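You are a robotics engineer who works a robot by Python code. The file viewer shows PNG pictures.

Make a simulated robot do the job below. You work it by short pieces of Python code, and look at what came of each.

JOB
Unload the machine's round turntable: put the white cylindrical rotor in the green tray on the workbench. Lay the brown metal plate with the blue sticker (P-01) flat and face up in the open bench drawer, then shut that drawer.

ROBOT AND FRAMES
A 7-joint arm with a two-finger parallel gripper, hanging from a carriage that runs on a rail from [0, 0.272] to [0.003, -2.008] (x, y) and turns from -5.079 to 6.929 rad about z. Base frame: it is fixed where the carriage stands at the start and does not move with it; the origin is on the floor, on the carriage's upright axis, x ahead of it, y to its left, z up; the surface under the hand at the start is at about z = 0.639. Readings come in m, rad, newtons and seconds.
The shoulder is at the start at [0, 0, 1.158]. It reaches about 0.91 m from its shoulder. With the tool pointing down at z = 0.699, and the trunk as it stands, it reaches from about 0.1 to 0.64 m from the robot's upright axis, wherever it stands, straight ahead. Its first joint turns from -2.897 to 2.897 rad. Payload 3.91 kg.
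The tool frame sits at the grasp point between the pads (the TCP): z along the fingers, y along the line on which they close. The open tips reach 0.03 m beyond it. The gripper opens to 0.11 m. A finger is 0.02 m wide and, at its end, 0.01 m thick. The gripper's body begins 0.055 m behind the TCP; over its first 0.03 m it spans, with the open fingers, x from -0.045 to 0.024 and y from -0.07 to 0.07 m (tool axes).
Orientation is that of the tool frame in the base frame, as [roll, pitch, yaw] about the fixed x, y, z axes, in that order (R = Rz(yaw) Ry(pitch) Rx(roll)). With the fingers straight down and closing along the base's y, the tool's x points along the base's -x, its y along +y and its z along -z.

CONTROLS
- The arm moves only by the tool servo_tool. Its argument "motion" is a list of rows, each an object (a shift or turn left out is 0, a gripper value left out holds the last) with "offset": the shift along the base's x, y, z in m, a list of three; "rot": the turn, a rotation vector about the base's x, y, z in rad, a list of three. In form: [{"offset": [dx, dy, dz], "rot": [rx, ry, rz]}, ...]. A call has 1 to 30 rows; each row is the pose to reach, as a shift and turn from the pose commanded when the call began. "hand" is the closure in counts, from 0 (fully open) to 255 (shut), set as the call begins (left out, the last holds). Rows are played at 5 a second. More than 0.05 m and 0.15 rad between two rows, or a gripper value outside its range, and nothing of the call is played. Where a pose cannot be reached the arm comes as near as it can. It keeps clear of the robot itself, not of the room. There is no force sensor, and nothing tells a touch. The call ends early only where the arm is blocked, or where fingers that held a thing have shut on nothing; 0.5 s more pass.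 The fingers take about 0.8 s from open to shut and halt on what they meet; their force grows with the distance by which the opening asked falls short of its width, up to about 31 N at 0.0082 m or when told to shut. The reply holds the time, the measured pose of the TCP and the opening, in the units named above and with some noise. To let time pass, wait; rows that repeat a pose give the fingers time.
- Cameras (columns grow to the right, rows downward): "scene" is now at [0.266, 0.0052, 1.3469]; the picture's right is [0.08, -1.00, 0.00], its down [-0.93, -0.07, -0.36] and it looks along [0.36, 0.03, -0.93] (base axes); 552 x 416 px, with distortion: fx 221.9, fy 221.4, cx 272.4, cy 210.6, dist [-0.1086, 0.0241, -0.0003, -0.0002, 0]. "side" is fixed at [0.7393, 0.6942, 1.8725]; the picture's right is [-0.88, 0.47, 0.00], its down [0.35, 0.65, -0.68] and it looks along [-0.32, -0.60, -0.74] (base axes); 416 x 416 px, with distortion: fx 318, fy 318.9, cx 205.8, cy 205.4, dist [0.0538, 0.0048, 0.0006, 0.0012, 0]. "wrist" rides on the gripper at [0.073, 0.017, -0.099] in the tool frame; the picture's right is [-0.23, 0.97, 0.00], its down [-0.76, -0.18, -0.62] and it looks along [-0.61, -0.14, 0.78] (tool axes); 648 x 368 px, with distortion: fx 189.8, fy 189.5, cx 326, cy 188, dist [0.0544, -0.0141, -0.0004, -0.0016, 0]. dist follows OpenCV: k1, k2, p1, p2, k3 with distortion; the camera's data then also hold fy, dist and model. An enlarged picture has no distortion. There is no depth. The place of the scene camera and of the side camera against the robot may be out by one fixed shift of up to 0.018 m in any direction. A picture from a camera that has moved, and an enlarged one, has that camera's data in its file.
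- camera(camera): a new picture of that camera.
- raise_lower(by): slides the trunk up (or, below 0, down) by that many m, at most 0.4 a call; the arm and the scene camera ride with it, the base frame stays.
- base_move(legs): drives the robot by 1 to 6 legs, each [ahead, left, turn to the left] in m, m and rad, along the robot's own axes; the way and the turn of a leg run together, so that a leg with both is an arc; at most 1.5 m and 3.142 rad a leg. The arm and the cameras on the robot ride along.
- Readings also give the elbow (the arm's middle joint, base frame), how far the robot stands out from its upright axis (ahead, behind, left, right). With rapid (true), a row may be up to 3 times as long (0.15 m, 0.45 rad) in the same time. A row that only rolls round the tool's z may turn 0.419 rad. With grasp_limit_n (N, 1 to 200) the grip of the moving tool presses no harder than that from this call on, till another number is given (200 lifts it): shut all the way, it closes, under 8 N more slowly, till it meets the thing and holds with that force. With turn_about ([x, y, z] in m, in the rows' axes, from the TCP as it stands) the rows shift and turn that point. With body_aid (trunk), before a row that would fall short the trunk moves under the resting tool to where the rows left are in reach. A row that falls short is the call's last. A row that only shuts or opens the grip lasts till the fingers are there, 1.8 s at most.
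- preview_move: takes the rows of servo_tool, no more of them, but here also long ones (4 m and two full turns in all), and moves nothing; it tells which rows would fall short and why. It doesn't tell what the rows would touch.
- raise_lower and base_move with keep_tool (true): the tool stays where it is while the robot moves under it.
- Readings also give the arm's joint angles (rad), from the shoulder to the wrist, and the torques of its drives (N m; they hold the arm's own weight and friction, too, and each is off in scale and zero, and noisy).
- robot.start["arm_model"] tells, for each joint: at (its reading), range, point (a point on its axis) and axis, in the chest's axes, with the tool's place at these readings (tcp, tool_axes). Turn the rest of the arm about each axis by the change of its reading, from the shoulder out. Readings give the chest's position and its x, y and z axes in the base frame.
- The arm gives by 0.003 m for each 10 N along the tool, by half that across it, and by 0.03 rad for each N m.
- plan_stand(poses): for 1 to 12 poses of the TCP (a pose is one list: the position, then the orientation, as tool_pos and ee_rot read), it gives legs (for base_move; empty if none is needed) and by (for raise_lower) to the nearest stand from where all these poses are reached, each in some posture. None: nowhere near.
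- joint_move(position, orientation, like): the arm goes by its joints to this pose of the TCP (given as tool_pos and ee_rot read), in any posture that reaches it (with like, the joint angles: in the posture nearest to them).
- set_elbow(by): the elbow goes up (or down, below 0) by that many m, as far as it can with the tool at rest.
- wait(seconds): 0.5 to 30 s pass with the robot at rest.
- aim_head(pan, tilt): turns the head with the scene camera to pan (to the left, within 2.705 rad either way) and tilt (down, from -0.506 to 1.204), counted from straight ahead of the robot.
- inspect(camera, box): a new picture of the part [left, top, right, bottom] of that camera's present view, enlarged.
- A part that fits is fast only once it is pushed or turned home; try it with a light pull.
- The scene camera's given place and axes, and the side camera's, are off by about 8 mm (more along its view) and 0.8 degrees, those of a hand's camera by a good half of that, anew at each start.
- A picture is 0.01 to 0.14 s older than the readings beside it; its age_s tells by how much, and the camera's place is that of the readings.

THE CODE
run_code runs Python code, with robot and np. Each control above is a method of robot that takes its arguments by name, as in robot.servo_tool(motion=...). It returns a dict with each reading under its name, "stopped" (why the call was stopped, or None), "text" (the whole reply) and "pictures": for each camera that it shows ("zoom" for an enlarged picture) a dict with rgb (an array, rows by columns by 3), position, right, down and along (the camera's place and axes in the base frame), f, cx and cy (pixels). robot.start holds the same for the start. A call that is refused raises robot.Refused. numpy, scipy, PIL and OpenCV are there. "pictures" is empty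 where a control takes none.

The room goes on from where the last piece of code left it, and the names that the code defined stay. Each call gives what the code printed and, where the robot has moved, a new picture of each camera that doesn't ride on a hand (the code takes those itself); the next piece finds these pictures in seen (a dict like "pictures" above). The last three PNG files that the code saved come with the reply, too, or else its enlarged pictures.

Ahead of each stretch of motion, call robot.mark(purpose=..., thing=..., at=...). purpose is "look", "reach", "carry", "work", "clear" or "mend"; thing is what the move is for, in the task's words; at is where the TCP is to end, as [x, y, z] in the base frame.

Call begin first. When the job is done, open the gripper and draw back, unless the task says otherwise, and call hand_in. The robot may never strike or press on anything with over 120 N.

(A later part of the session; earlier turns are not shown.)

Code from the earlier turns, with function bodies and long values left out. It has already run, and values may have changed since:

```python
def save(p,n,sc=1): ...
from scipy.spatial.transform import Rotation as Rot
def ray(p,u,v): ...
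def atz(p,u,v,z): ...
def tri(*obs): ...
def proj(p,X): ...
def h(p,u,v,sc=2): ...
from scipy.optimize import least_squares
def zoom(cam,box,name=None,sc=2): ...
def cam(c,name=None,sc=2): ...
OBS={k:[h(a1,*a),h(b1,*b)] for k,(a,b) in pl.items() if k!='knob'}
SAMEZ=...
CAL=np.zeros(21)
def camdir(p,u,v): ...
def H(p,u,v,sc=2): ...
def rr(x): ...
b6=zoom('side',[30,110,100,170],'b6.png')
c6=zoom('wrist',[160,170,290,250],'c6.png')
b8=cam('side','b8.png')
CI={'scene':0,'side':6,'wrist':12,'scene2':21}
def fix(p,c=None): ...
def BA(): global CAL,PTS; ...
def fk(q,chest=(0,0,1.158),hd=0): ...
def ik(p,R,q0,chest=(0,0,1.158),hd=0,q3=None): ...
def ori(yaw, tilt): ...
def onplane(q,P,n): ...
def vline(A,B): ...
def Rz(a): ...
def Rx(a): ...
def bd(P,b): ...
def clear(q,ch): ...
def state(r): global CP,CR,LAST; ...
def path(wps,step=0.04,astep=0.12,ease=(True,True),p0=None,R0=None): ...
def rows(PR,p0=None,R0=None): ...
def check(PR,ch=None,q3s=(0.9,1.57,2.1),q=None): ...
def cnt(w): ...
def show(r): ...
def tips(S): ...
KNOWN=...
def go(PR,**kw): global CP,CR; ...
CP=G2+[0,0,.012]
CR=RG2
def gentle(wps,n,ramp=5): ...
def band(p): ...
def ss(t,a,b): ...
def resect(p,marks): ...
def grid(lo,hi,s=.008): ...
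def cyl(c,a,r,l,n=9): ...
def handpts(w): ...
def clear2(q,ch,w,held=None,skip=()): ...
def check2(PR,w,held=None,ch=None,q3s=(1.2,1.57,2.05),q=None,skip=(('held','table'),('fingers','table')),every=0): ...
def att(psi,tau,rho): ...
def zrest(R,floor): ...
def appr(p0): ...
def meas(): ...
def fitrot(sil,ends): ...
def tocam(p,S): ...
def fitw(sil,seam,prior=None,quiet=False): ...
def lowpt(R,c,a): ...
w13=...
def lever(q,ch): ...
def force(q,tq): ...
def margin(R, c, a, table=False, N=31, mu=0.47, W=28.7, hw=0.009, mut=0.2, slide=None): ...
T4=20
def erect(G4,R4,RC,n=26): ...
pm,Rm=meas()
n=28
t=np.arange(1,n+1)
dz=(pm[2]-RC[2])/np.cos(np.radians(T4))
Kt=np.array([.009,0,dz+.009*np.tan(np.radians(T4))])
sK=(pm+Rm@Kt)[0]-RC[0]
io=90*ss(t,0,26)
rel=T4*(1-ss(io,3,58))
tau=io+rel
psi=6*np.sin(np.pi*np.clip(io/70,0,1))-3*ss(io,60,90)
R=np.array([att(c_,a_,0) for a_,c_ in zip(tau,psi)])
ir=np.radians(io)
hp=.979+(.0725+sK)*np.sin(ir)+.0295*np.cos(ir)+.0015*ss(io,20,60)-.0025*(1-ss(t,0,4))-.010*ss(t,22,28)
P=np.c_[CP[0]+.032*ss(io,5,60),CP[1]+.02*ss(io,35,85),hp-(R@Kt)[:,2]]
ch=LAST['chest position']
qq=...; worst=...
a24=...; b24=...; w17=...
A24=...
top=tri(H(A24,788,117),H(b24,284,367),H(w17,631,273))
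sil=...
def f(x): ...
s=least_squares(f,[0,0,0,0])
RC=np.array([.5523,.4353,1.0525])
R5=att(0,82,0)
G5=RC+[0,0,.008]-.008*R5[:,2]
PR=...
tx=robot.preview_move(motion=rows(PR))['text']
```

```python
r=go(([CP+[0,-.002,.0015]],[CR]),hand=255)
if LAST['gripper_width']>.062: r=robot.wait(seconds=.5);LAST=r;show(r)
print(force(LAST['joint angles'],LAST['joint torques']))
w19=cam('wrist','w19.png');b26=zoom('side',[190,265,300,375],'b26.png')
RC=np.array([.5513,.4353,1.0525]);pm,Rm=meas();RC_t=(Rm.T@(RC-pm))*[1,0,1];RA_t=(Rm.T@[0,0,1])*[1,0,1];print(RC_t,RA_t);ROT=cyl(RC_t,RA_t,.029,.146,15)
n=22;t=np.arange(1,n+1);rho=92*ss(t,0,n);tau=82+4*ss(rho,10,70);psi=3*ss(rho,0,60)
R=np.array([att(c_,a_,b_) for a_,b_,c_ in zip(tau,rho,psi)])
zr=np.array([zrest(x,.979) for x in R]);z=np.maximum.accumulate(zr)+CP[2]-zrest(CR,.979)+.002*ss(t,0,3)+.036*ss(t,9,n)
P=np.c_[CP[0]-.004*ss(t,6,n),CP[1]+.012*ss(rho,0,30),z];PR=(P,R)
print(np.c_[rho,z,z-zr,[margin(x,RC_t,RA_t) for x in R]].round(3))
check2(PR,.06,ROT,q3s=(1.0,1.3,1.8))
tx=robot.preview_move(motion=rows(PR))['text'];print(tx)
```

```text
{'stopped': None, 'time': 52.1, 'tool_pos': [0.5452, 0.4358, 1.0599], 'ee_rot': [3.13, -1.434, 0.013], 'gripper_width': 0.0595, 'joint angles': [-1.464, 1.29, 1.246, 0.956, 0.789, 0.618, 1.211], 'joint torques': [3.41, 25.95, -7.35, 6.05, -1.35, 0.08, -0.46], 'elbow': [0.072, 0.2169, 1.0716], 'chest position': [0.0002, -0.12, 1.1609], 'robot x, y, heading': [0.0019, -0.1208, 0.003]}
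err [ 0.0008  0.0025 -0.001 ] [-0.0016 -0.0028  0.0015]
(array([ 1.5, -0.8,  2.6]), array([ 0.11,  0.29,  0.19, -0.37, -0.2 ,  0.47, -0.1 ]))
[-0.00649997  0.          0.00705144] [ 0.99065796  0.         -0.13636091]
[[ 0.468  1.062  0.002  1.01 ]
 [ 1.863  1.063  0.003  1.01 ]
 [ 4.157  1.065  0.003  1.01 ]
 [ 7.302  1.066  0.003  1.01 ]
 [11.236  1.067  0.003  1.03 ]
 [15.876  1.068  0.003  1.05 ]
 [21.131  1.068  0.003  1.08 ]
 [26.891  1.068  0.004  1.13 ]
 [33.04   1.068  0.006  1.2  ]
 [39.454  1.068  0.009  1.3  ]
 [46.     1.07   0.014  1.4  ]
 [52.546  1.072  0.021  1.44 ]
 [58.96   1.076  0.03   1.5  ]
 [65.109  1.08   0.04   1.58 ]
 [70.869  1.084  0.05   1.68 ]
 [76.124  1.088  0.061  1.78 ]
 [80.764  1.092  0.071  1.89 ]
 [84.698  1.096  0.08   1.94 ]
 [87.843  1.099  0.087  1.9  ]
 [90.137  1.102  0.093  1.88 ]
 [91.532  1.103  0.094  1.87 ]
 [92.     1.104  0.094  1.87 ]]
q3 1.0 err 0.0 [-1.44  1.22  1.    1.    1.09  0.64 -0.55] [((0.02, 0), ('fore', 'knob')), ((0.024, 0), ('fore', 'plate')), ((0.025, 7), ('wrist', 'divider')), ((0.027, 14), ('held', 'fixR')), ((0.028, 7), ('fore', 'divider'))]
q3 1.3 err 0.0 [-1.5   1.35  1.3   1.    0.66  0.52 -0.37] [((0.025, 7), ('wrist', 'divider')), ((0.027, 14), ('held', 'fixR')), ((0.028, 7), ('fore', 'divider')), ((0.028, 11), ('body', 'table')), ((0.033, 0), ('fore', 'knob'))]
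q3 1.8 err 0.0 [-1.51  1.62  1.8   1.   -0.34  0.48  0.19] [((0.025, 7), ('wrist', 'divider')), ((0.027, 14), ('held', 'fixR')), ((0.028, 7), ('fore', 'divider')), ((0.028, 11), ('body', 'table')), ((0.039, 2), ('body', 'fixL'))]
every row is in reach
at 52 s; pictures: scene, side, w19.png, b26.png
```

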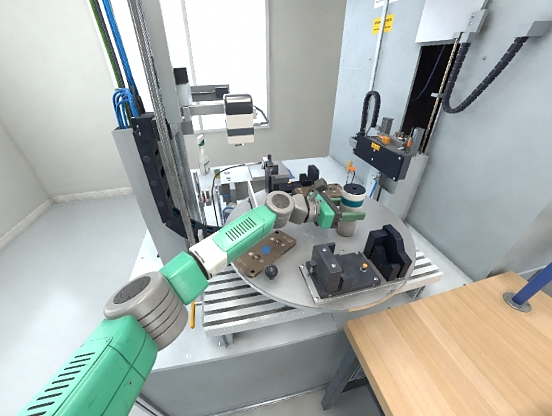

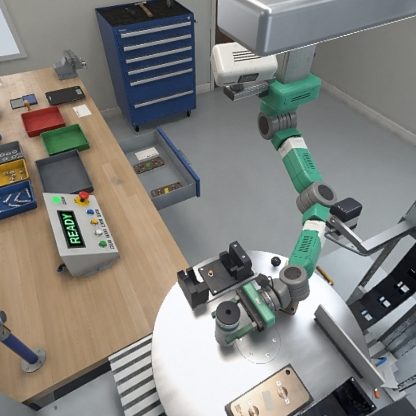

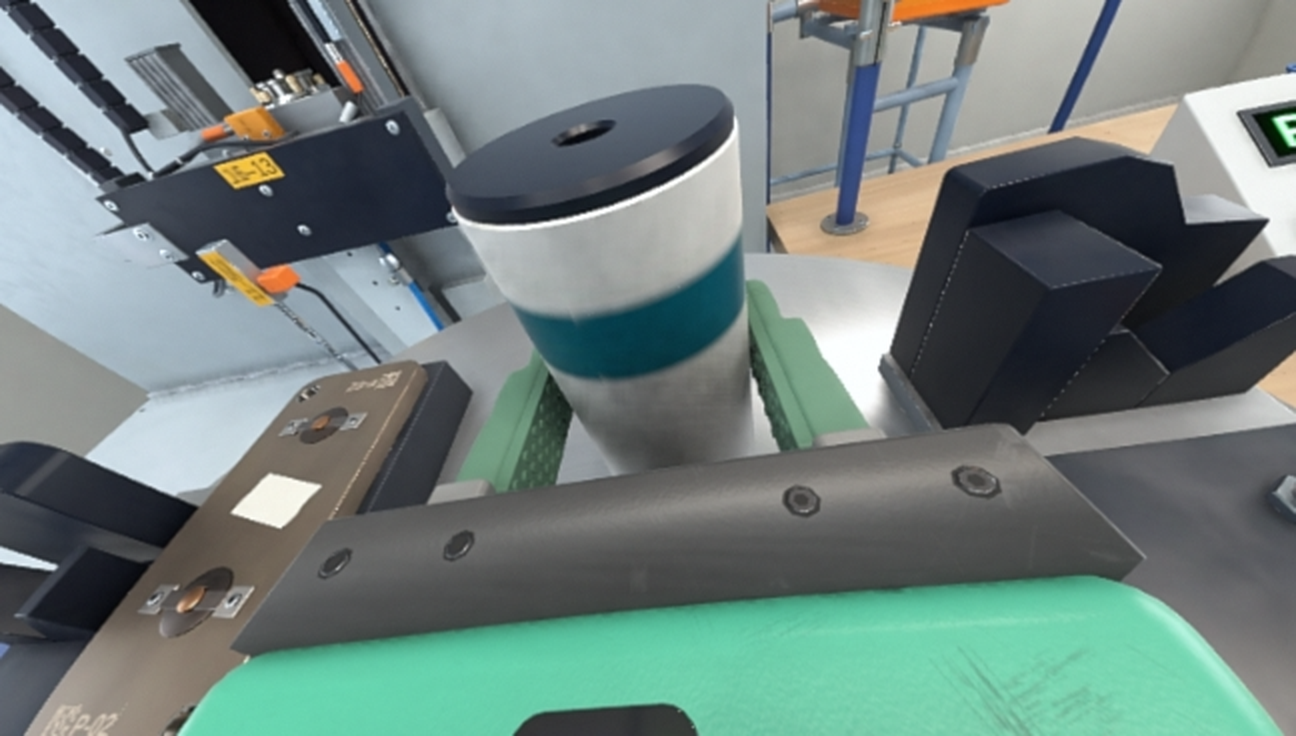

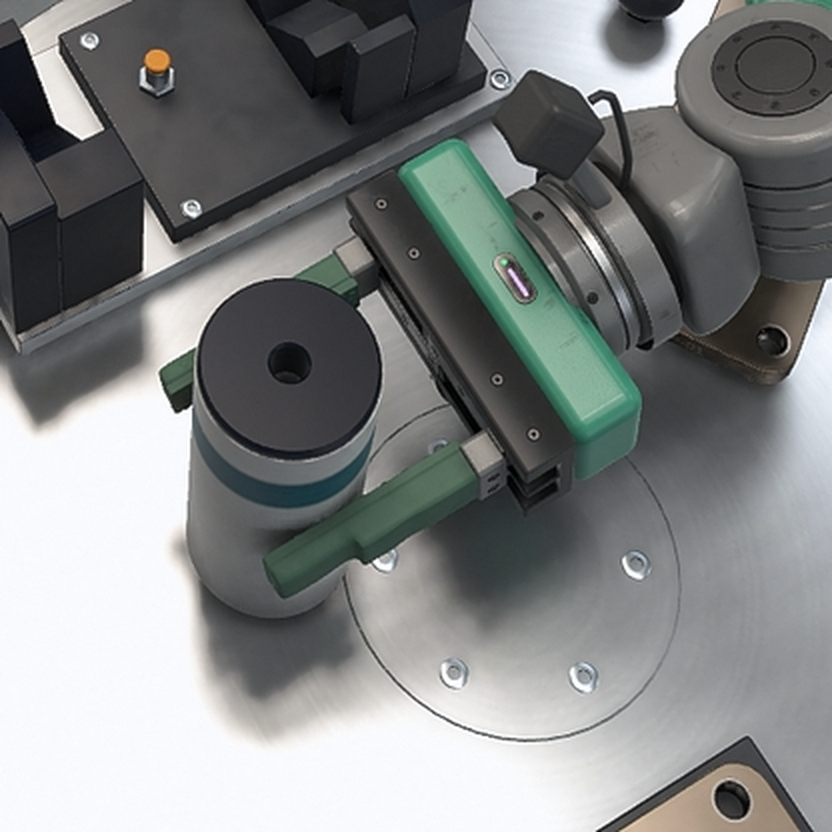

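```python
robot.mark(purpose='carry',thing='white cylindrical rotor',at=[.72,-.906,.842])
r=go(PR);print(force(LAST['joint angles'],LAST['joint torques']))
w20=cam('wrist','w20.png');a27=zoom('scene',[230,170,400,300],'a27.png')
```

```text
{'stopped': None, 'time': 57.8, 'tool_pos': [0.5412, 0.4463, 1.1055], 'ee_rot': [1.641, 0.036, 1.626], 'gripper_width': 0.0596, 'joint angles': [-1.506, 1.463, 1.494, 0.977, 0.286, 0.483, -0.173], 'joint torques': [1.85, 40.7, -20.8, 4.57, -3.83, -0.69, -0.62], 'elbow': [0.0617, 0.2276, 1.123], 'chest position': [-0.0024, -0.1221, 1.1595], 'robot x, y, heading': [0.0019, -0.1208, 0.003]}
err [0.0008 0.001  0.0016] [-0.0012  0.0003  0.0004]
(array([-0.1,  0.4, 27.1]), array([ 0.07,  0.01,  0.08, -0.22, -0.56,  0.27, -0.26]))
at 58 s; pictures: scene, side, w20.png, a27.png
```

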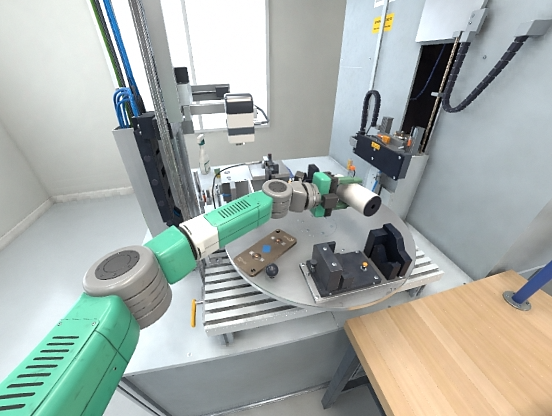

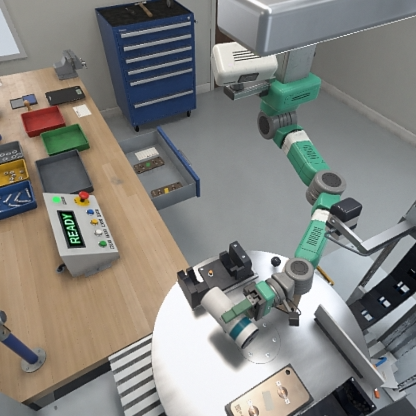

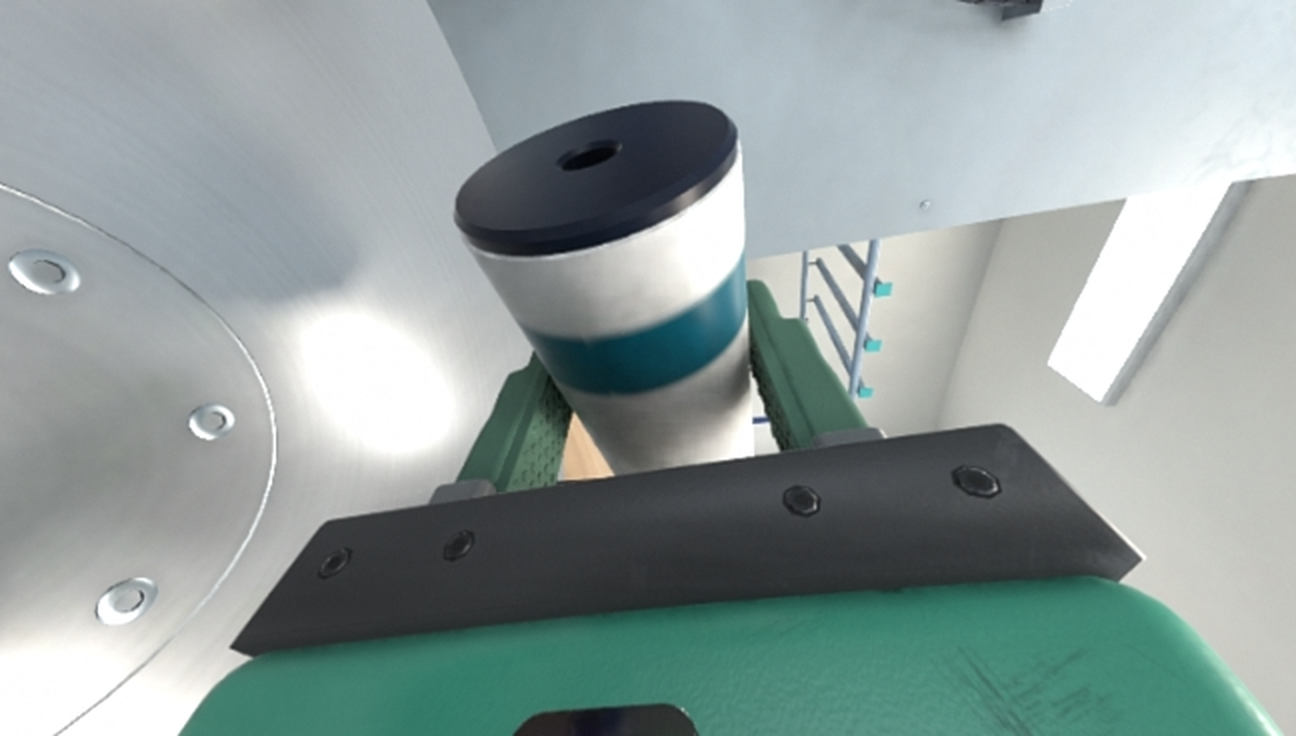

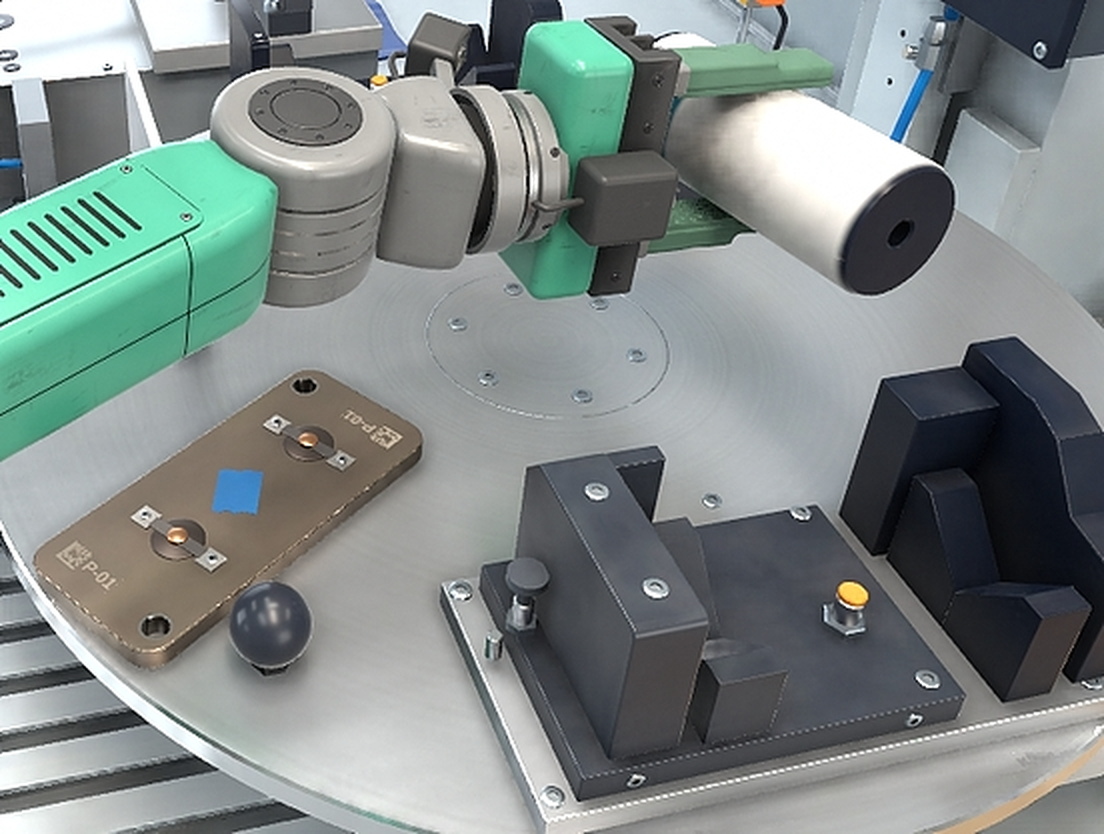

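```python
fitw([(453,212),(612,470),(737,130),(752,450)],[(538,225),(577,320),(603,378)])
c,a,_=fitw([(460,235),(617,470),(742,150),(753,450)],[(552,256),(588,339),(611,393)])
a27['cam']='scene3'
A27=resect(a27,{'tb1':(711,501),'tb4':(457,324),'fb1':(801,513),'fb2':(927,679),'ft':(655,588),'bolt':(460,590),'s2':(342,460),'holeA':(305,385),'cuA':(309,440),'holeB':(155,626)})
c_,a_=fitrot([H(w20,460,235),H(w20,617,470),H(w20,742,150),H(w20,753,450)],[(H(w20,589,156),1),(H(A27,902,233),-1)])
RC_t,RA_t=c_*[1,0,1],a_*[1,0,1];ROT=cyl(RC_t,RA_t,.0293,.145,15)
nt=np.array([-RA_t[2],0,RA_t[0]])
def ratt(psi,io,le):
    # rotor's light end toward +y (turned by psi), raised by io; hand leaning by le toward -x
    B=np.stack([RA_t,[0,1,0],nt],1);W_=np.stack([[0,1,0],[1,0,0],[0,0,-1]],1)
    return Rz(psi)@Rx(io)@Rot.from_euler('y',-le,degrees=True).as_matrix()@W_@B.T
print('now',margin(CR,RC_t,RA_t))
for io in (0,10,20,30,40,50): print(io,[(le,float(margin(ratt(0,io,le),RC_t,RA_t)),float(margin(ratt(0,io+.01,le),RC_t,RA_t,True))) for le in(0,10,20,30,40,50,60,70,80,90)])
print('lowest finger / body above rotor contact')
hp_=handpts(.06)
for io in (0,10,20,30,40,50): print(io,[(le,)+tuple(int(1000*((hp_[k]@ratt(0,io,le).T)[:,2].min()-(ROT@ratt(0,io,le).T)[:,2].min())) for k in('fingers','body')) for le in(0,10,20,30,40,50,60,70,80,90)])
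```

```text
fit [-0.0069  0.0002  0.0085] [-9.4  0.4] res 0.0009 offset 0.007 depth z 0.0074
fit [-0.0092  0.0008  0.009 ] [-11.9   0.1] res 0.0004 offset 0.0095 depth z 0.007
resect [-0.0003 -0.0016  0.      0.0013 -0.0003 -0.0041] 2.1
fit [-0.0107  0.0002  0.0074] [-10.5   0.1] 0.0011
now 1.84
0 [(0, 0.85, 1.29), (10, 0.86, 1.22), (20, 0.9, 1.19), (30, 0.91, 1.19), (40, 0.94, 1.22), (50, 1.0, 1.3), (60, 1.1, 1.44), (70, 1.27, 1.66), (80, 1.56, 2.05), (90, 2.01, 2.76)]
10 [(0, 0.86, 1.32), (10, 0.87, 1.25), (20, 0.89, 1.23), (30, 0.89, 1.24), (40, 0.91, 1.3), (50, 0.97, 1.38), (60, 1.06, 1.53), (70, 1.21, 1.78), (80, 1.42, 2.21), (90, 1.69, 3.03)]
20 [(0, 0.87, 1.34), (10, 0.88, 1.3), (20, 0.88, 1.29), (30, 0.88, 1.31), (40, 0.9, 1.38), (50, 0.95, 1.49), (60, 1.03, 1.68), (70, 1.15, 1.99), (80, 1.31, 2.49), (90, 1.49, 3.47)]
30 [(0, 0.89, 1.38), (10, 0.89, 1.36), (20, 0.88, 1.35), (30, 0.88, 1.38), (40, 0.9, 1.45), (50, 0.94, 1.58), (60, 1.01, 1.78), (70, 1.12, 2.1), (80, 1.24, 2.61), (90, 1.37, 3.35)]
40 [(0, 0.91, 1.45), (10, 0.91, 1.43), (20, 0.89, 1.44), (30, 0.89, 1.47), (40, 0.91, 1.54), (50, 0.95, 1.65), (60, 1.01, 1.81), (70, 1.11, 2.04), (80, 1.2, 2.35), (90, 1.31, 2.95)]
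50 [(0, 0.93, 1.56), (10, 0.93, 1.56), (20, 0.92, 1.57), (30, 0.93, 1.61), (40, 0.95, 1.67), (50, 0.98, 1.76), (60, 1.04, 1.88), (70, 1.11, 2.05), (80, 1.2, 2.41), (90, 1.28, 3.06)]
lowest finger / body above rotor contact
0 [(0, 3, 84), (10, -3, 71), (20, -8, 57), (30, -13, 41), (40, -16, 26), (50, -18, 11), (60, -18, -3), (70, -17, -17), (80, -18, -30), (90, -17, -40)]
10 [(0, 18, 103), (10, 12, 90), (20, 6, 76), (30, 2, 61), (40, -1, 44), (50, -3, 28), (60, -4, 12), (70, -3, -2), (80, -4, -15), (90, -4, -27)]
20 [(0, 30, 111), (10, 23, 99), (20, 18, 85), (30, 14, 70), (40, 10, 55), (50, 8, 39), (60, 8, 24), (70, 8, 10), (80, 8, -2), (90, 7, -14)]
30 [(0, 40, 116), (10, 34, 104), (20, 29, 91), (30, 25, 78), (40, 22, 64), (50, 20, 49), (60, 20, 35), (70, 20, 22), (80, 20, 10), (90, 20, 0)]
40 [(0, 49, 116), (10, 44, 106), (20, 40, 95), (30, 36, 83), (40, 34, 70), (50, 32, 58), (60, 31, 45), (70, 32, 34), (80, 32, 23), (90, 32, 14)]
50 [(0, 57, 114), (10, 53, 105), (20, 49, 96), (30, 46, 86), (40, 44, 75), (50, 42, 64), (60, 42, 54), (70, 42, 44), (80, 43, 35), (90, 43, 28)]
at 58 s; pictures: none, as the robot has not moved
```

```python
print('post',atz(fix(robot.start['pictures']['scene']),249,67,.8),tri(H(w17,845,103),H(b8,5,640)),'bin',tri(H(w13,978,75),H(w17,971,63)))
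ZF=.804
def setdown(E0,psi0,psi1,io0=26,le0=75,le1=9,n=26):
    t=np.arange(0,n+1);le=le0+(le1-le0)*ss(t,0,n-3);io=io0*(1-ss(t,6,n))+1e-3;psi=psi0+(psi1-psi0)*ss(t,3,n-3)
    R=np.array([ratt(*x) for x in zip(psi,io,le)]);E=[np.array(E0,float)]
    for i in range(1,n+1): E.append(E[-1]+.0295*np.radians(le[i]-le[i-1])*(Rz(psi[i])@[1,0,0]))
    return np.array([e-lowpt(x,RC_t,RA_t) for e,x in zip(E,R)]),R
for cy,cz,E0,p0_,p1_ in [(-.98,1.16,[.775,-.975,ZF],-20,20),(-1.02,1.085,[.775,-.975,ZF],-20,20),(-1.0,1.16,[.765,-.975,ZF],-20,22)]:
    PR=setdown(E0,p0_,p1_);ch=(-.002,cy,cz);w=PR[0]-.205*PR[1][:,:,2];print(cy,cz,'max reach',np.linalg.norm(w-ch,axis=1).max().round(3),'rotor ends',[(PR[0][-1]+PR[1][-1]@(RC_t+s_*.073*RA_t)).round(3) for s_ in(-1,1)])
    for q3 in(1.1,1.57,2.0):
        qq=np.array([-.6,1.2,q3,.8,.2,.3,0.]);o=[]
        for p_,R_ in zip(*PR): qq,e=ik(p_,R_,qq,ch,q3=q3);o.append(qq)
        print('  ',q3,np.array(o)[[0,5,10,-1]][:,3:].round(2).tolist())
    check2(PR,.06,ROT,ch=ch,q=o[0],q3s=(1.57,),skip=(('held','bench'),('fingers','bench')))
```

```text
post [1.06662459 0.16381782 0.8       ] (array([1.0364, 0.1685, 1.0832]), [0.0012, 0.0012]) bin (array([ 1.0813, -0.0049,  1.0802]), [0.0002, 0.0002])
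-0.98 1.16 max reach 0.692 rotor ends [array([ 0.742, -0.975,  0.833]), array([ 0.692, -0.838,  0.834])]
   1.1 [[0.84, 1.43, 0.37, -0.23], [0.94, 1.94, 0.45, -0.77], [1.06, 2.52, 0.86, -1.53], [0.59, 2.03, 1.33, -1.99]]
   1.57 [[0.84, 0.64, 0.2, 0.13], [0.94, 1.65, 0.23, -0.92], [1.06, 2.28, 0.68, -1.81], [0.59, 1.58, 1.19, -2.02]]
   2.0 [[0.84, -0.77, 0.21, 1.12], [0.94, -0.34, 0.03, 0.63], [1.06, -1.07, -0.47, 1.07], [0.59, -2.01, -1.07, 1.15]]
q3 1.57 err 0.0001 [-0.45  1.39  1.57  0.59  1.58  1.19 -2.02] [((0.0, 0), ('held', 'trayR')), ((0.01, 25), ('fingers', 'trayN')), ((0.012, 23), ('held', 'trayN')), ((0.012, 25), ('held', 'trayL')), ((0.013, 0), ('body', 'trayL'))]
-1.02 1.085 max reach 0.691 rotor ends [array([ 0.742, -0.975,  0.833]), array([ 0.692, -0.838,  0.834])]
   1.1 [[0.94, 1.55, 0.47, -0.43], [1.02, 1.9, 0.57, -0.81], [1.12, 2.38, 0.96, -1.48], [0.61, 1.97, 1.44, -1.96]]
   1.57 [[0.94, 0.9, 0.26, -0.21], [1.02, 1.54, 0.32, -0.9], [1.12, 2.09, 0.73, -1.71], [0.61, 1.51, 1.29, -1.98]]
   2.0 [[0.94, -0.47, 0.21, 0.75], [1.02, 0.46, 0.1, -0.25], [1.12, 1.81, 0.48, -1.88], [0.61, 1.07, 1.16, -1.94]]
q3 1.57 err 0.0001 [-0.52  1.5   1.57  0.61  1.51  1.29 -1.98] [((0.0, 0), ('held', 'trayR')), ((0.01, 25), ('fingers', 'trayN')), ((0.012, 23), ('held', 'trayN')), ((0.012, 25), ('held', 'trayL')), ((0.013, 0), ('body', 'trayL'))]
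-1.0 1.16 max reach 0.682 rotor ends [array([ 0.732, -0.976,  0.833]), array([ 0.678, -0.84 ,  0.834])]
   1.1 [[0.88, 1.44, 0.4, -0.23], [0.98, 1.93, 0.47, -0.73], [1.12, 2.52, 0.88, -1.51], [0.72, 2.07, 1.36, -2.05]]
   1.57 [[0.88, 0.67, 0.21, 0.12], [0.98, 1.61, 0.24, -0.87], [1.12, 2.29, 0.69, -1.8], [0.72, 1.62, 1.2, -2.1]]
   2.0 [[0.88, -0.74, 0.22, 1.11], [0.98, -0.33, 0.04, 0.63], [1.12, -1.05, -0.47, 1.05], [0.72, -1.96, -1.04, 1.07]]
q3 1.57 err 0.0001 [-0.55  1.38  1.57  0.72  1.62  1.2  -2.1 ] [((0.0, 0), ('held', 'trayR')), ((0.0, 22), ('fingers', 'trayN')), ((0.0, 22), ('held', 'trayN')), ((0.012, 6), ('body', 'trayN')), ((0.013, 0), ('body', 'trayL'))]
at 58 s; pictures: none, as the robot has not moved
```

```python
def grip(delta):
    an=np.arctan2(RA_t[2],RA_t[0])+np.radians(delta);a=np.array([np.cos(an),0,np.sin(an)])
    s_=(-.009-RC_t[0])/RA_t[0];return RC_t+s_*RA_t-s_*a,a
def ratt2(psi,io,le,a):
    B=np.stack([a,[0,1,0],[-a[2],0,a[0]]],1);W_=np.stack([[0,1,0],[1,0,0],[0,0,-1]],1)
    return Rz(psi)@Rx(io)@Rot.from_euler('y',-le,degrees=True).as_matrix()@W_@B.T
def setdown(C,psi,io0=28,le0=76,le1=10,dl=26,n=26):
    t=np.arange(0,n+1);le=le0+(le1-le0)*ss(t,0,n-6);k=ss(t,10,n);io=io0*(1-k)+1e-3
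    G=[grip(dl*x) for x in k];R=np.array([ratt2(psi,i_,l_,g[1]) for i_,l_,g in zip(io,le,G)])
    E1=np.array([C[0],C[1],ZF])-.0715*(Rz(psi)@[0,1,0]);E=E1+np.outer(.0295*np.radians(le-le1),Rz(psi)@[1,0,0])
    return np.array([e-lowpt(x,*g) for e,x,g in zip(E,R,G)]),R,G
def check3(S,ch,q3,q0=None):
    qq=np.array([-.6,1.2,q3,.8,.2,.5,0.]) if q0 is None else np.array(q0);o=[];m={}
    for i,(p_,R_,g) in enumerate(zip(*S)):
        qq,e=ik(p_,R_,qq,ch,q3=q3);o.append(qq)
        for d,k,n_ in clear2(qq,ch,.06,cyl(*g,.0295,.146,15),(('held','bench'),('fingers','bench')))[:8]: m[(k,n_)]=min(m.get((k,n_),(9,0)),(d,i))
    print('  ',q3,np.array(o)[[0,5,10,-1]][:,3:].round(2).tolist());return sorted((v,k) for k,v in m.items())[:6]
for cy,cz,C,ps in [(-.88,1.16,[.741,-.908],-45),(-.88,1.16,[.741,-.908],-35),(-.88,1.16,[.741,-.908],-55),(-.88,1.10,[.741,-.908],-40)]:
    S=setdown(C,ps);ch=(-.002,cy,cz);w=S[0]-.205*S[1][:,:,2];print(cy,cz,ps,'reach',np.linalg.norm(w-ch,axis=1)[::3].round(3))
    for q3 in(1.1,2.0,1.57): m=check3(S,ch,q3)
    print(m)
```

```text
-0.88 1.16 -45 reach [0.67  0.663 0.647 0.636 0.641 0.661 0.682 0.692 0.696]
   1.1 [[0.84, 1.11, 0.66, 0.19], [0.98, 1.54, 0.66, -0.24], [1.1, 2.13, 0.94, -0.89], [0.5, 2.28, 1.24, -1.11]]
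   2.0 [[0.84, -0.33, 0.51, 0.84], [0.98, 0.0, 0.32, 0.47], [1.1, 1.36, 0.42, -1.04], [0.5, 1.41, 1.03, -1.18]]
   1.57 [[0.84, 0.46, 0.52, 0.45], [0.98, 0.98, 0.44, -0.1], [1.1, 1.79, 0.69, -1.04], [0.5, 1.84, 1.14, -1.17]]
[((0.0, 0), ('held', 'trayR')), ((0.01, 14), ('held', 'trayN')), ((0.011, 0), ('body', 'trayL')), ((0.015, 0), ('body', 'bench')), ((0.018, 5), ('body', 'trayN')), ((0.02, 23), ('held', 'trayL'))]
-0.88 1.16 -35 reach [0.65  0.644 0.632 0.627 0.638 0.663 0.686 0.695 0.699]
   1.1 [[1.0, 1.43, 0.48, -0.14], [1.1, 1.91, 0.56, -0.64], [1.15, 2.34, 0.96, -1.17], [0.44, 2.32, 1.26, -1.28]]
   2.0 [[1.0, -0.67, 0.26, 1.14], [1.1, 0.01, 0.07, 0.38], [1.15, 1.76, 0.46, -1.56], [0.44, 1.44, 1.07, -1.35]]
   1.57 [[1.0, 0.7, 0.26, 0.18], [1.1, 1.57, 0.3, -0.74], [1.15, 2.05, 0.72, -1.39], [0.44, 1.87, 1.17, -1.34]]
[((0.0, 0), ('held', 'trayR')), ((0.01, 5), ('body', 'trayN')), ((0.015, 0), ('body', 'bench')), ((0.015, 0), ('body', 'trayL')), ((0.015, 25), ('held', 'trayL')), ((0.018, 16), ('held', 'trayN'))]
-0.88 1.16 -55 reach [0.693 0.685 0.667 0.651 0.648 0.662 0.68  0.69  0.695]
   1.1 [[0.56, 0.88, 0.91, 0.45], [0.8, 1.25, 0.82, 0.08], [1.02, 1.92, 0.96, -0.61], [0.52, 2.23, 1.22, -0.92]]
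   2.0 [[0.56, -0.21, 0.83, 0.76], [0.8, 0.01, 0.6, 0.54], [1.02, 0.96, 0.48, -0.51], [0.52, 1.35, 1.0, -0.98]]
   1.57 [[0.56, 0.34, 0.84, 0.59], [0.8, 0.69, 0.66, 0.24], [1.02, 1.51, 0.71, -0.66], [0.52, 1.79, 1.11, -0.98]]
[((0.0, 0), ('held', 'trayR')), ((0.003, 14), ('held', 'trayN')), ((0.009, 0), ('body', 'trayL')), ((0.015, 0), ('body', 'bench')), ((0.021, 25), ('held', 'trayF')), ((0.026, 24), ('held', 'trayL'))]
-0.88 1.1 -40 reach [0.641 0.635 0.624 0.619 0.631 0.654 0.677 0.686 0.689]
   1.1 [[1.06, 1.42, 0.59, -0.2], [1.15, 1.79, 0.67, -0.6], [1.19, 2.19, 1.03, -1.09], [0.62, 2.28, 1.38, -1.24]]
   2.0 [[1.06, -0.43, 0.32, 0.84], [1.15, 0.18, 0.17, 0.16], [1.19, 1.47, 0.47, -1.31], [0.62, 1.41, 1.11, -1.32]]
   1.57 [[1.06, 0.74, 0.36, 0.07], [1.15, 1.35, 0.39, -0.6], [1.19, 1.86, 0.76, -1.26], [0.62, 1.84, 1.25, -1.31]]
[((0.0, 0), ('held', 'trayR')), ((0.013, 0), ('body', 'trayL')), ((0.014, 5), ('body', 'trayN')), ((0.014, 15), ('held', 'trayN')), ((0.015, 0), ('body', 'bench')), ((0.017, 25), ('held', 'trayL'))]
at 58 s; pictures: none, as the robot has not moved
```

```python
PR=gentle([([.556,.43,1.16],att(2,87,92)),([.63,.31,1.18],att(-8,88,92)),([.715,.1,1.155],att(-23,88,92)),([.755,-.16,1.07],att(-42,88,92))],30,7)
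check2(PR,.06,ROT,q3s=(1.1,1.57,2.0));check2(PR,.06,ROT,q3s=(1.57,),every=4)
tx=robot.preview_move(motion=rows(PR))['text'];print(tx,np.linalg.norm(np.diff(PR[0],axis=0),axis=1).max())
qq=np.array(LAST['joint angles']);worst=9;ch=LAST['chest position']
for p_,R_ in zip(*PR):
    qq,_=ik(p_,R_,qq,ch,q3=1.7);worst=min(worst,clear2(qq,ch,.06,ROT)[0][0])
print(worst)
if tx.startswith('every') and worst>.018:
    robot.mark(purpose='carry',thing='white cylindrical rotor',at=[.745,-.905,.842])
    r=go(PR);print(force(LAST['joint angles'],LAST['joint torques']));w21=cam('wrist','w21.png')
```

```text
q3 1.1 err 0.0 [-0.69  1.12  1.1   1.21  1.17  0.47 -0.64] [((0.015, 15), ('fore', 'fixL')), ((0.02, 14), ('body', 'fixR')), ((0.02, 19), ('elbow', 'table')), ((0.026, 0), ('held', 'fixR')), ((0.03, 19), ('upper', 'table'))]
q3 1.57 err 0.0 [-0.76  1.41  1.57  1.21  0.08  0.28  0.05] [((0.02, 14), ('body', 'fixR')), ((0.026, 0), ('held', 'fixR')), ((0.041, 16), ('wrist', 'fixR')), ((0.043, 4), ('fore', 'lens')), ((0.044, 0), ('wrist', 'divider'))]
q3 2.0 err 0.0 [-0.7   1.69  2.    1.21 -1.06  0.43  0.81] [((0.02, 14), ('body', 'fixR')), ((0.026, 0), ('held', 'fixR')), ((0.035, 4), ('fore', 'lens')), ((0.035, 5), ('fore', 'sensor')), ((0.041, 16), ('wrist', 'fixR'))]
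   0 [0.541 0.445 1.105] [-1.51  1.5   1.57  0.98  0.14  0.47 -0.09] [(0.026, 'held', 'fixR'), (0.044, 'wrist', 'divider')]
   4 [0.555 0.431 1.159] [-1.49  1.59  1.57  1.    0.13  0.46 -0.17] [(0.043, 'fore', 'lens'), (0.046, 'fore', 'sensor')]
   8 [0.617 0.335 1.179] [-1.4   1.62  1.57  1.11  0.11  0.4  -0.18] [(0.032, 'body', 'fixR'), (0.052, 'fingers', 'fixR')]
   12 [0.669 0.228 1.175] [-1.29  1.61  1.57  1.2   0.11  0.34 -0.18] [(0.026, 'body', 'fixR'), (0.05, 'fingers', 'fixR')]
   16 [0.711 0.117 1.158] [-1.16  1.58  1.57  1.26  0.13  0.29 -0.17] [(0.041, 'wrist', 'fixR'), (0.044, 'fore', 'fixR')]
   20 [0.736 0.004 1.132] [-1.02  1.53  1.57  1.28  0.13  0.26 -0.12] [(0.064, 'fore', 'fixL'), (0.08, 'fore', 'fixR')]
   24 [ 0.752 -0.105  1.093] [-0.85  1.45  1.57  1.24  0.11  0.27 -0.02] [(0.075, 'body', 'ctrl'), (0.086, 'elbow', 'table')]
   28 [ 0.755 -0.159  1.07 ] [-0.76  1.41  1.57  1.21  0.08  0.28  0.05] [(0.052, 'body', 'ctrl'), (0.073, 'fingers', 'ctrl')]
q3 1.57 err 0.0 [-0.76  1.41  1.57  1.21  0.08  0.28  0.05] [((0.02, 14), ('body', 'fixR')), ((0.026, 0), ('held', 'fixR')), ((0.041, 16), ('wrist', 'fixR')), ((0.043, 4), ('fore', 'lens')), ((0.044, 0), ('wrist', 'divider'))]
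every row is in reach 0.029891196240725795
0.02
{'stopped': None, 'time': 64.9, 'tool_pos': [0.7555, -0.1596, 1.0722], 'ee_rot': [1.605, 0.032, 0.84], 'gripper_width': 0.0596, 'joint angles': [-0.757, 1.356, 1.485, 1.213, 0.363, 0.29, -0.157], 'joint torques': [1.63, 37.32, -22.35, 6.38, -2.62, -0.65, -0.67], 'elbow': [0.2789, 0.0929, 1.0878], 'chest position': [-0.0025, -0.12, 1.1592], 'robot x, y, heading': [0.0019, -0.1208, 0.003]}
err [0.0005 0.0004 0.0022] [ 0.0017 -0.0025  0.001 ]
(array([ 1.5,  0.6, 27.1]), array([ 0.05,  0.43,  0.39, -0.27, -0.51,  0.46, -0.31]))
at 65 s; pictures: scene, side, w21.png
```

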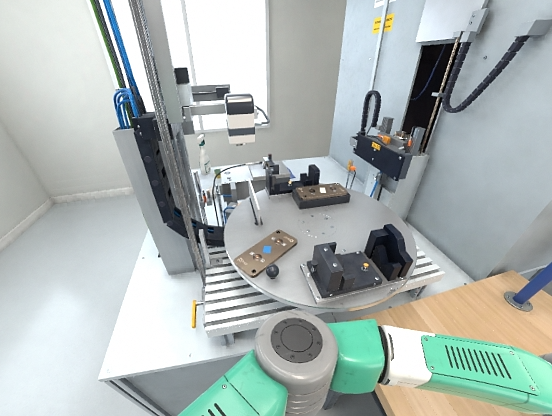

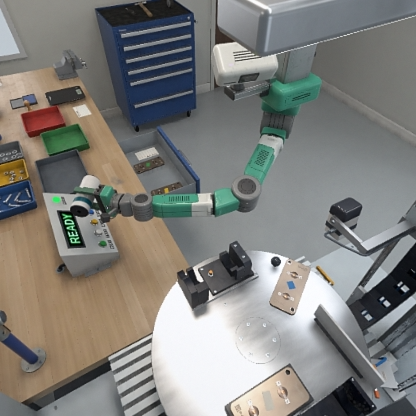

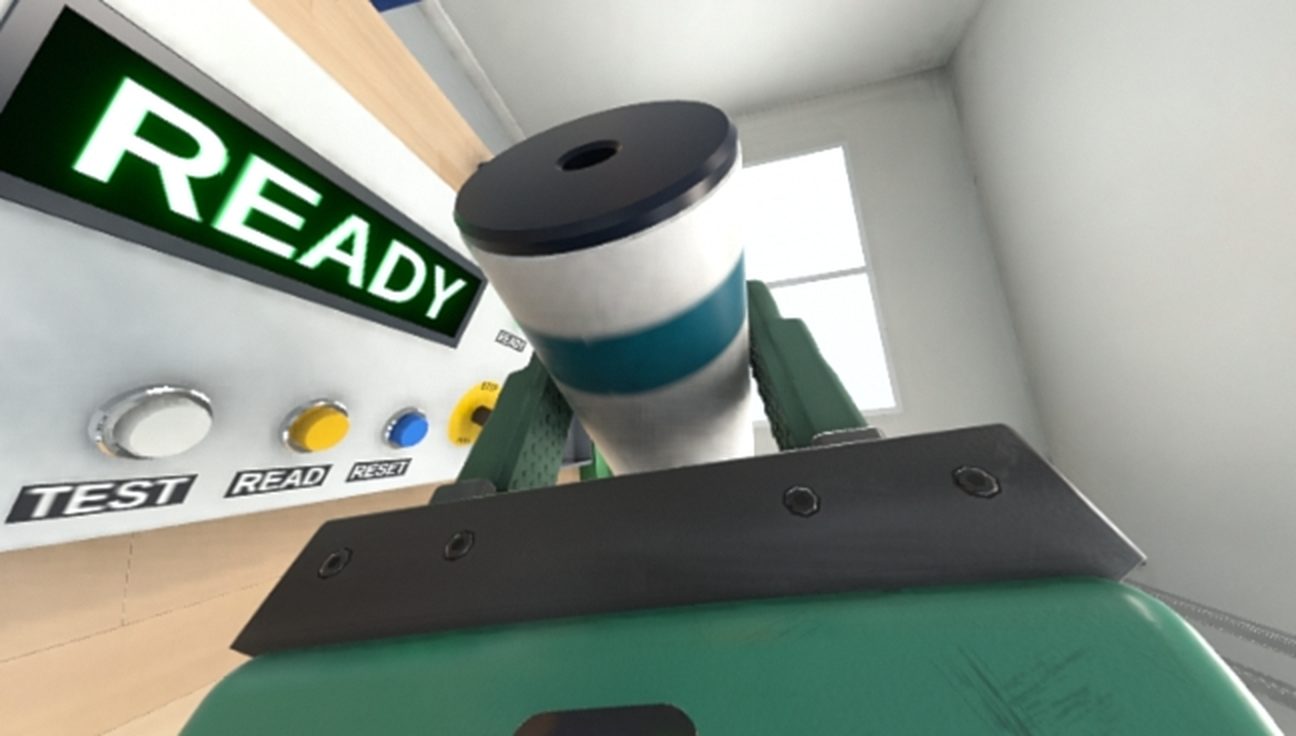

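```python
ERR=np.array(LAST['tool_pos'])-CP;CRk=CR.copy()
r=robot.base_move(legs=[[0,-0.78,0]]);state(r);show(r);CP=CP-ERR*[1,1,1]
r=robot.aim_head(pan=0.0,tilt=0.85);LAST=r;show(r)
w22=cam('wrist','w22.png');a28=zoom('scene',[170,130,380,300],'a28.png');b28=zoom('side',[10,80,120,190],'b28.png')
```

```text
{'stopped': None, 'time': 69.1, 'tool_pos': [0.7557, -0.9245, 1.072], 'ee_rot': [1.609, 0.04, 0.836], 'gripper_width': 0.0596, 'joint angles': [-0.759, 1.36, 1.487, 1.213, 0.36, 0.29, -0.164], 'joint torques': [2.24, 36.88, -22.78, 6.4, -2.58, -0.68, -0.6], 'elbow': [0.2831, -0.6685, 1.087], 'chest position': [-0.0017, -0.8822, 1.1611], 'robot x, y, heading': [0.0046, -0.8848, 0.0]}
{'stopped': None, 'time': 71.0, 'tool_pos': [0.7562, -0.926, 1.0714], 'ee_rot': [1.609, 0.04, 0.836], 'gripper_width': 0.0596, 'joint angles': [-0.759, 1.358, 1.487, 1.213, 0.36, 0.29, -0.164], 'joint torques': [2.22, 37.08, -22.52, 6.23, -2.59, -0.62, -0.64], 'elbow': [0.2811, -0.6704, 1.0887], 'chest position': [-0.0014, -0.8825, 1.1607], 'robot x, y, heading': [0.0047, -0.8852, 0.0]}
at 71 s; pictures: scene, side, w22.png, a28.png, b28.png
```

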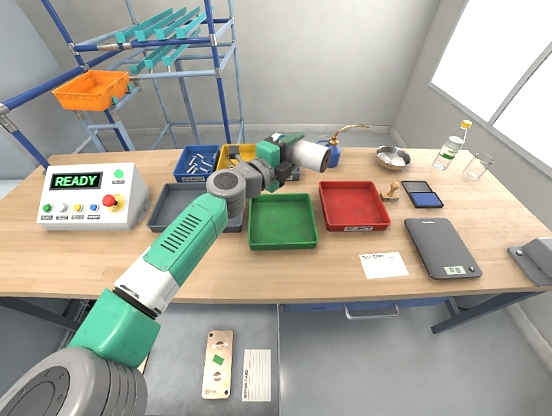

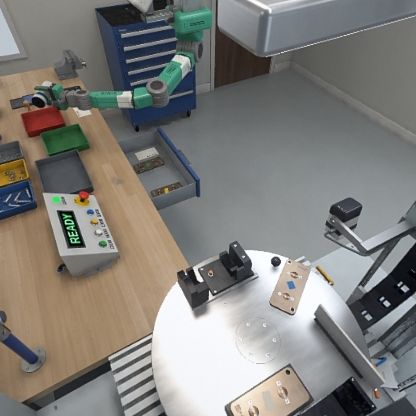

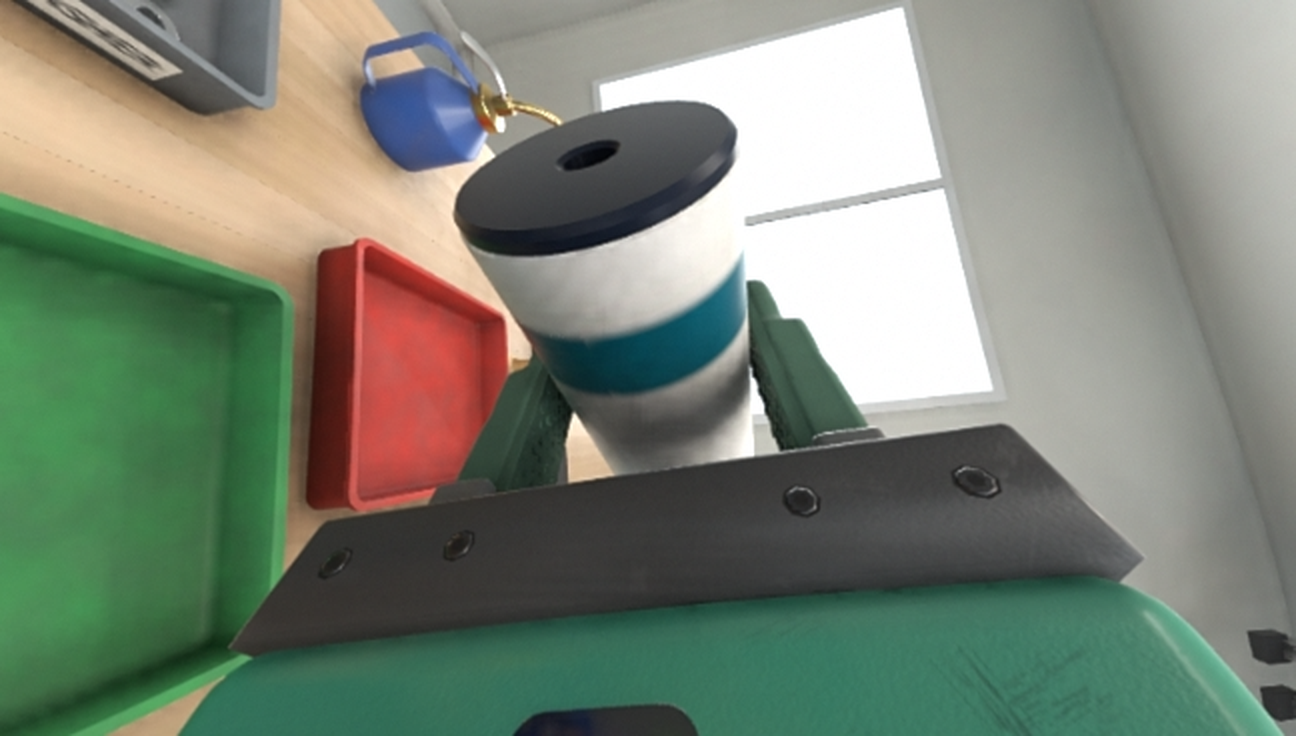

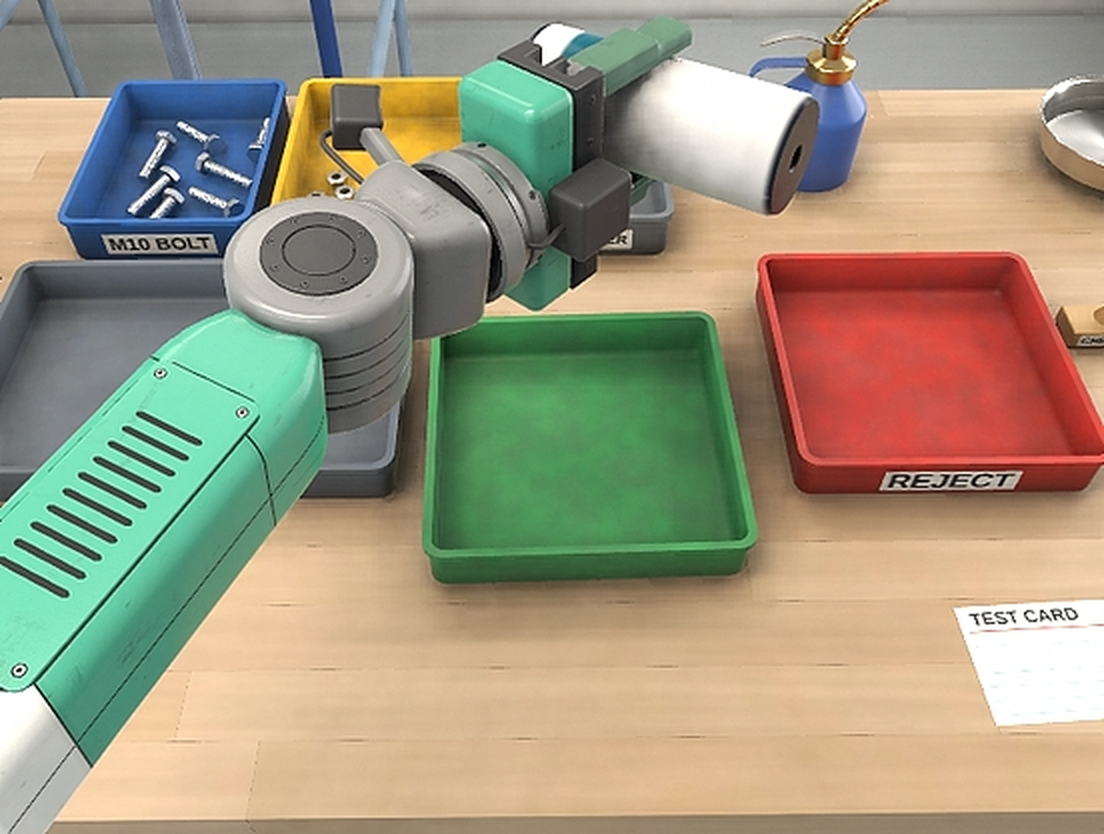

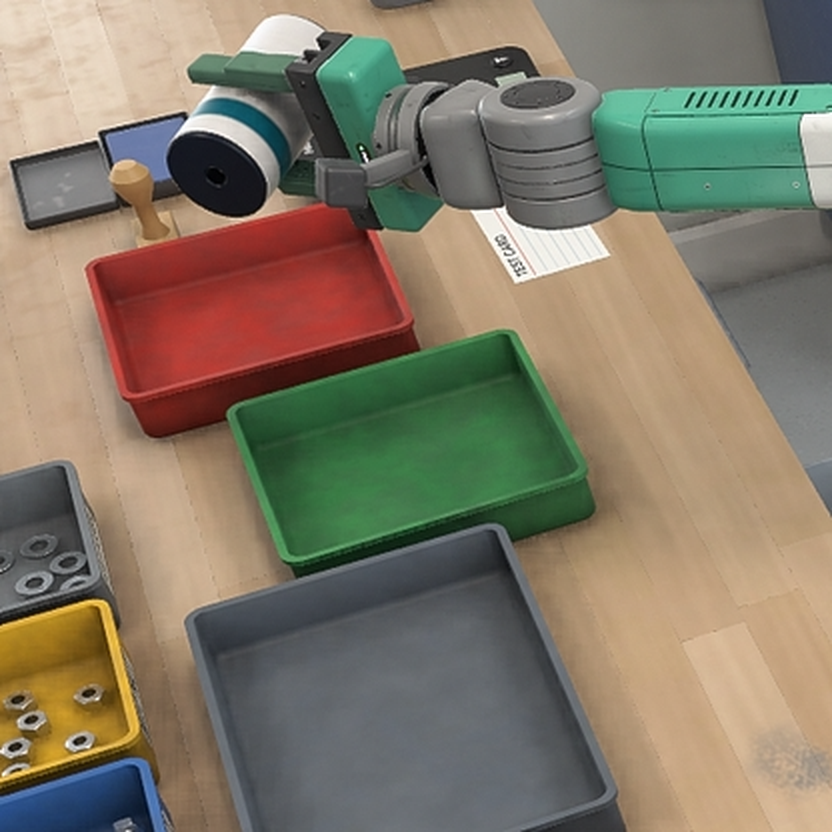

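```python
NC=39;CI['scene4']=33;a28['cam']='scene4'
OBS.update({'tc1':[h(a28,953,608),h(b28,515,282)],'tc2':[h(a28,997,726),h(b28,610,256),h(c6,76,252)],
'gFR':[h(a28,713,314),h(b28,228,411),h(w22,288,291)],'gNR':[h(a28,755,543),h(b28,514,331),h(c6,322,298)],'gNL':[h(a28,425,553),h(b28,586,473)],'gFL':[h(b6,214,585),h(c6,977,534)],
'rFL':[h(a28,761,255),h(b28,128,401),h(w22,359,240)],'rNL':[h(a28,799,462),h(b28,412,319),h(w22,354,506)],'rFR':[h(a28,1021,254),h(b28,86,267),h(w22,503,316)],'kNR':[h(a28,391,467),h(b28,499,525)]})
SAMEZ+=[['tc1','tc2','wood1'],['gFR','gNR','gNL','gFL'],['rFL','rNL','rFR']]
pm,Rm=meas()
KNOWN+=[(h(b28,215,176),pm+Rm@(RC_t+.0735*RA_t)),(h(a28,796,157),pm+Rm@(RC_t-.0735*RA_t))]
CAL_T=CAL.copy();PTS_T=dict(PTS)
BA()
for k in ['tc1','tc2','wood1','gFR','gNR','gNL','gFL','rNL','kNR','card1','holeA','holeB']: print(k,PTS[k].round(4),tri(*[(fix(p),a,b) for p,a,b in OBS[k]])[1])
for (p,a,b),X in KNOWN[-2:]:
    o,d=ray(fix(p),a,b);e=(X-o)-d*((X-o)@d);print(p['cam'],e.round(4))
zr_=PTS['gFR'][2]
print('rim inner',[atz(*H(a28,*q),zr_).round(4) for q in[(590,320),(590,544),(436,440),(728,430)]])
print('floor edge',[atz(*H(a28,*q),.804).round(4) for q in[(590,355)]],[atz(*H(b28,*q),.804).round(4) for q in[(390,411)]],[atz(*H(w22,*q),.804).round(4) for q in[(227,480),(120,278)]])
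```

```text
cost 91.04476488083706 max 33.88242603253
[[-0.0042  0.001  -0.0051  0.0057 -0.0047  0.0055]
 [-0.0034  0.0048 -0.0005 -0.0065  0.0003  0.0038]
 [-0.0008 -0.0015  0.0052  0.0021 -0.0015 -0.0014]] [ 0.0067  0.0016 -0.0033 -0.0033  0.002  -0.0052  0.0023 -0.0009  0.0028 -0.0031  0.0005 -0.0043  0.0006 -0.0006  0.0069  0.0014 -0.0024  0.0005 -0.0048
 -0.0092 -0.0057]
tc1 [ 0.6292 -1.1358  0.7989] [0.0008, 0.0008]
tc2 [ 0.5538 -1.1416  0.7988] [0.0301, 0.0175, 0.0432]
wood1 [ 0.6324 -0.6513  0.7988] [0.001, 0.0007, 0.0003]
gFR [ 0.8514 -1.0053  0.8352] [0.0004, 0.0004, 0.0006]
gNR [ 0.6522 -1.0106  0.8354] [0.0027, 0.0022, 0.0005]
gNL [ 0.6449 -0.8103  0.8354] [0.0001, 0.0001]
gFL [ 0.8469 -0.8099  0.8354] [0.0001, 0.0001]
rNL [ 0.7125 -1.0479  0.8392] [0.0018, 0.0014, 0.0017]
kNR [ 0.7111 -0.783   0.8338] [0.0004, 0.0004]
card1 [ 0.4046 -0.8689  0.6361] [0.0003, 0.0003]
holeA [0.3485 0.4665 0.9884] [0.0002, 0.0007, 0.0002, 0.0008]
holeB [0.2573 0.3379 0.9883] [0.0002, 0.0002, 0.0003]
side [-0.0006  0.0006 -0.0013]
scene4 [0.0004 0.0003 0.0004]
rim inner [array([ 0.8442, -0.9153,  0.8352]), array([ 0.6519, -0.9103,  0.8352]), array([ 0.7322, -0.8107,  0.8352]), array([ 0.7414, -1.0043,  0.8352])]
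floor edge [array([ 0.8384, -0.9162,  0.804 ])] [array([ 0.7493, -1.0003,  0.804 ])] [array([ 0.7389, -1.0036,  0.804 ]), array([ 0.8436, -0.9538,  0.804 ])]
at 71 s; pictures: none, as the robot has not moved
```

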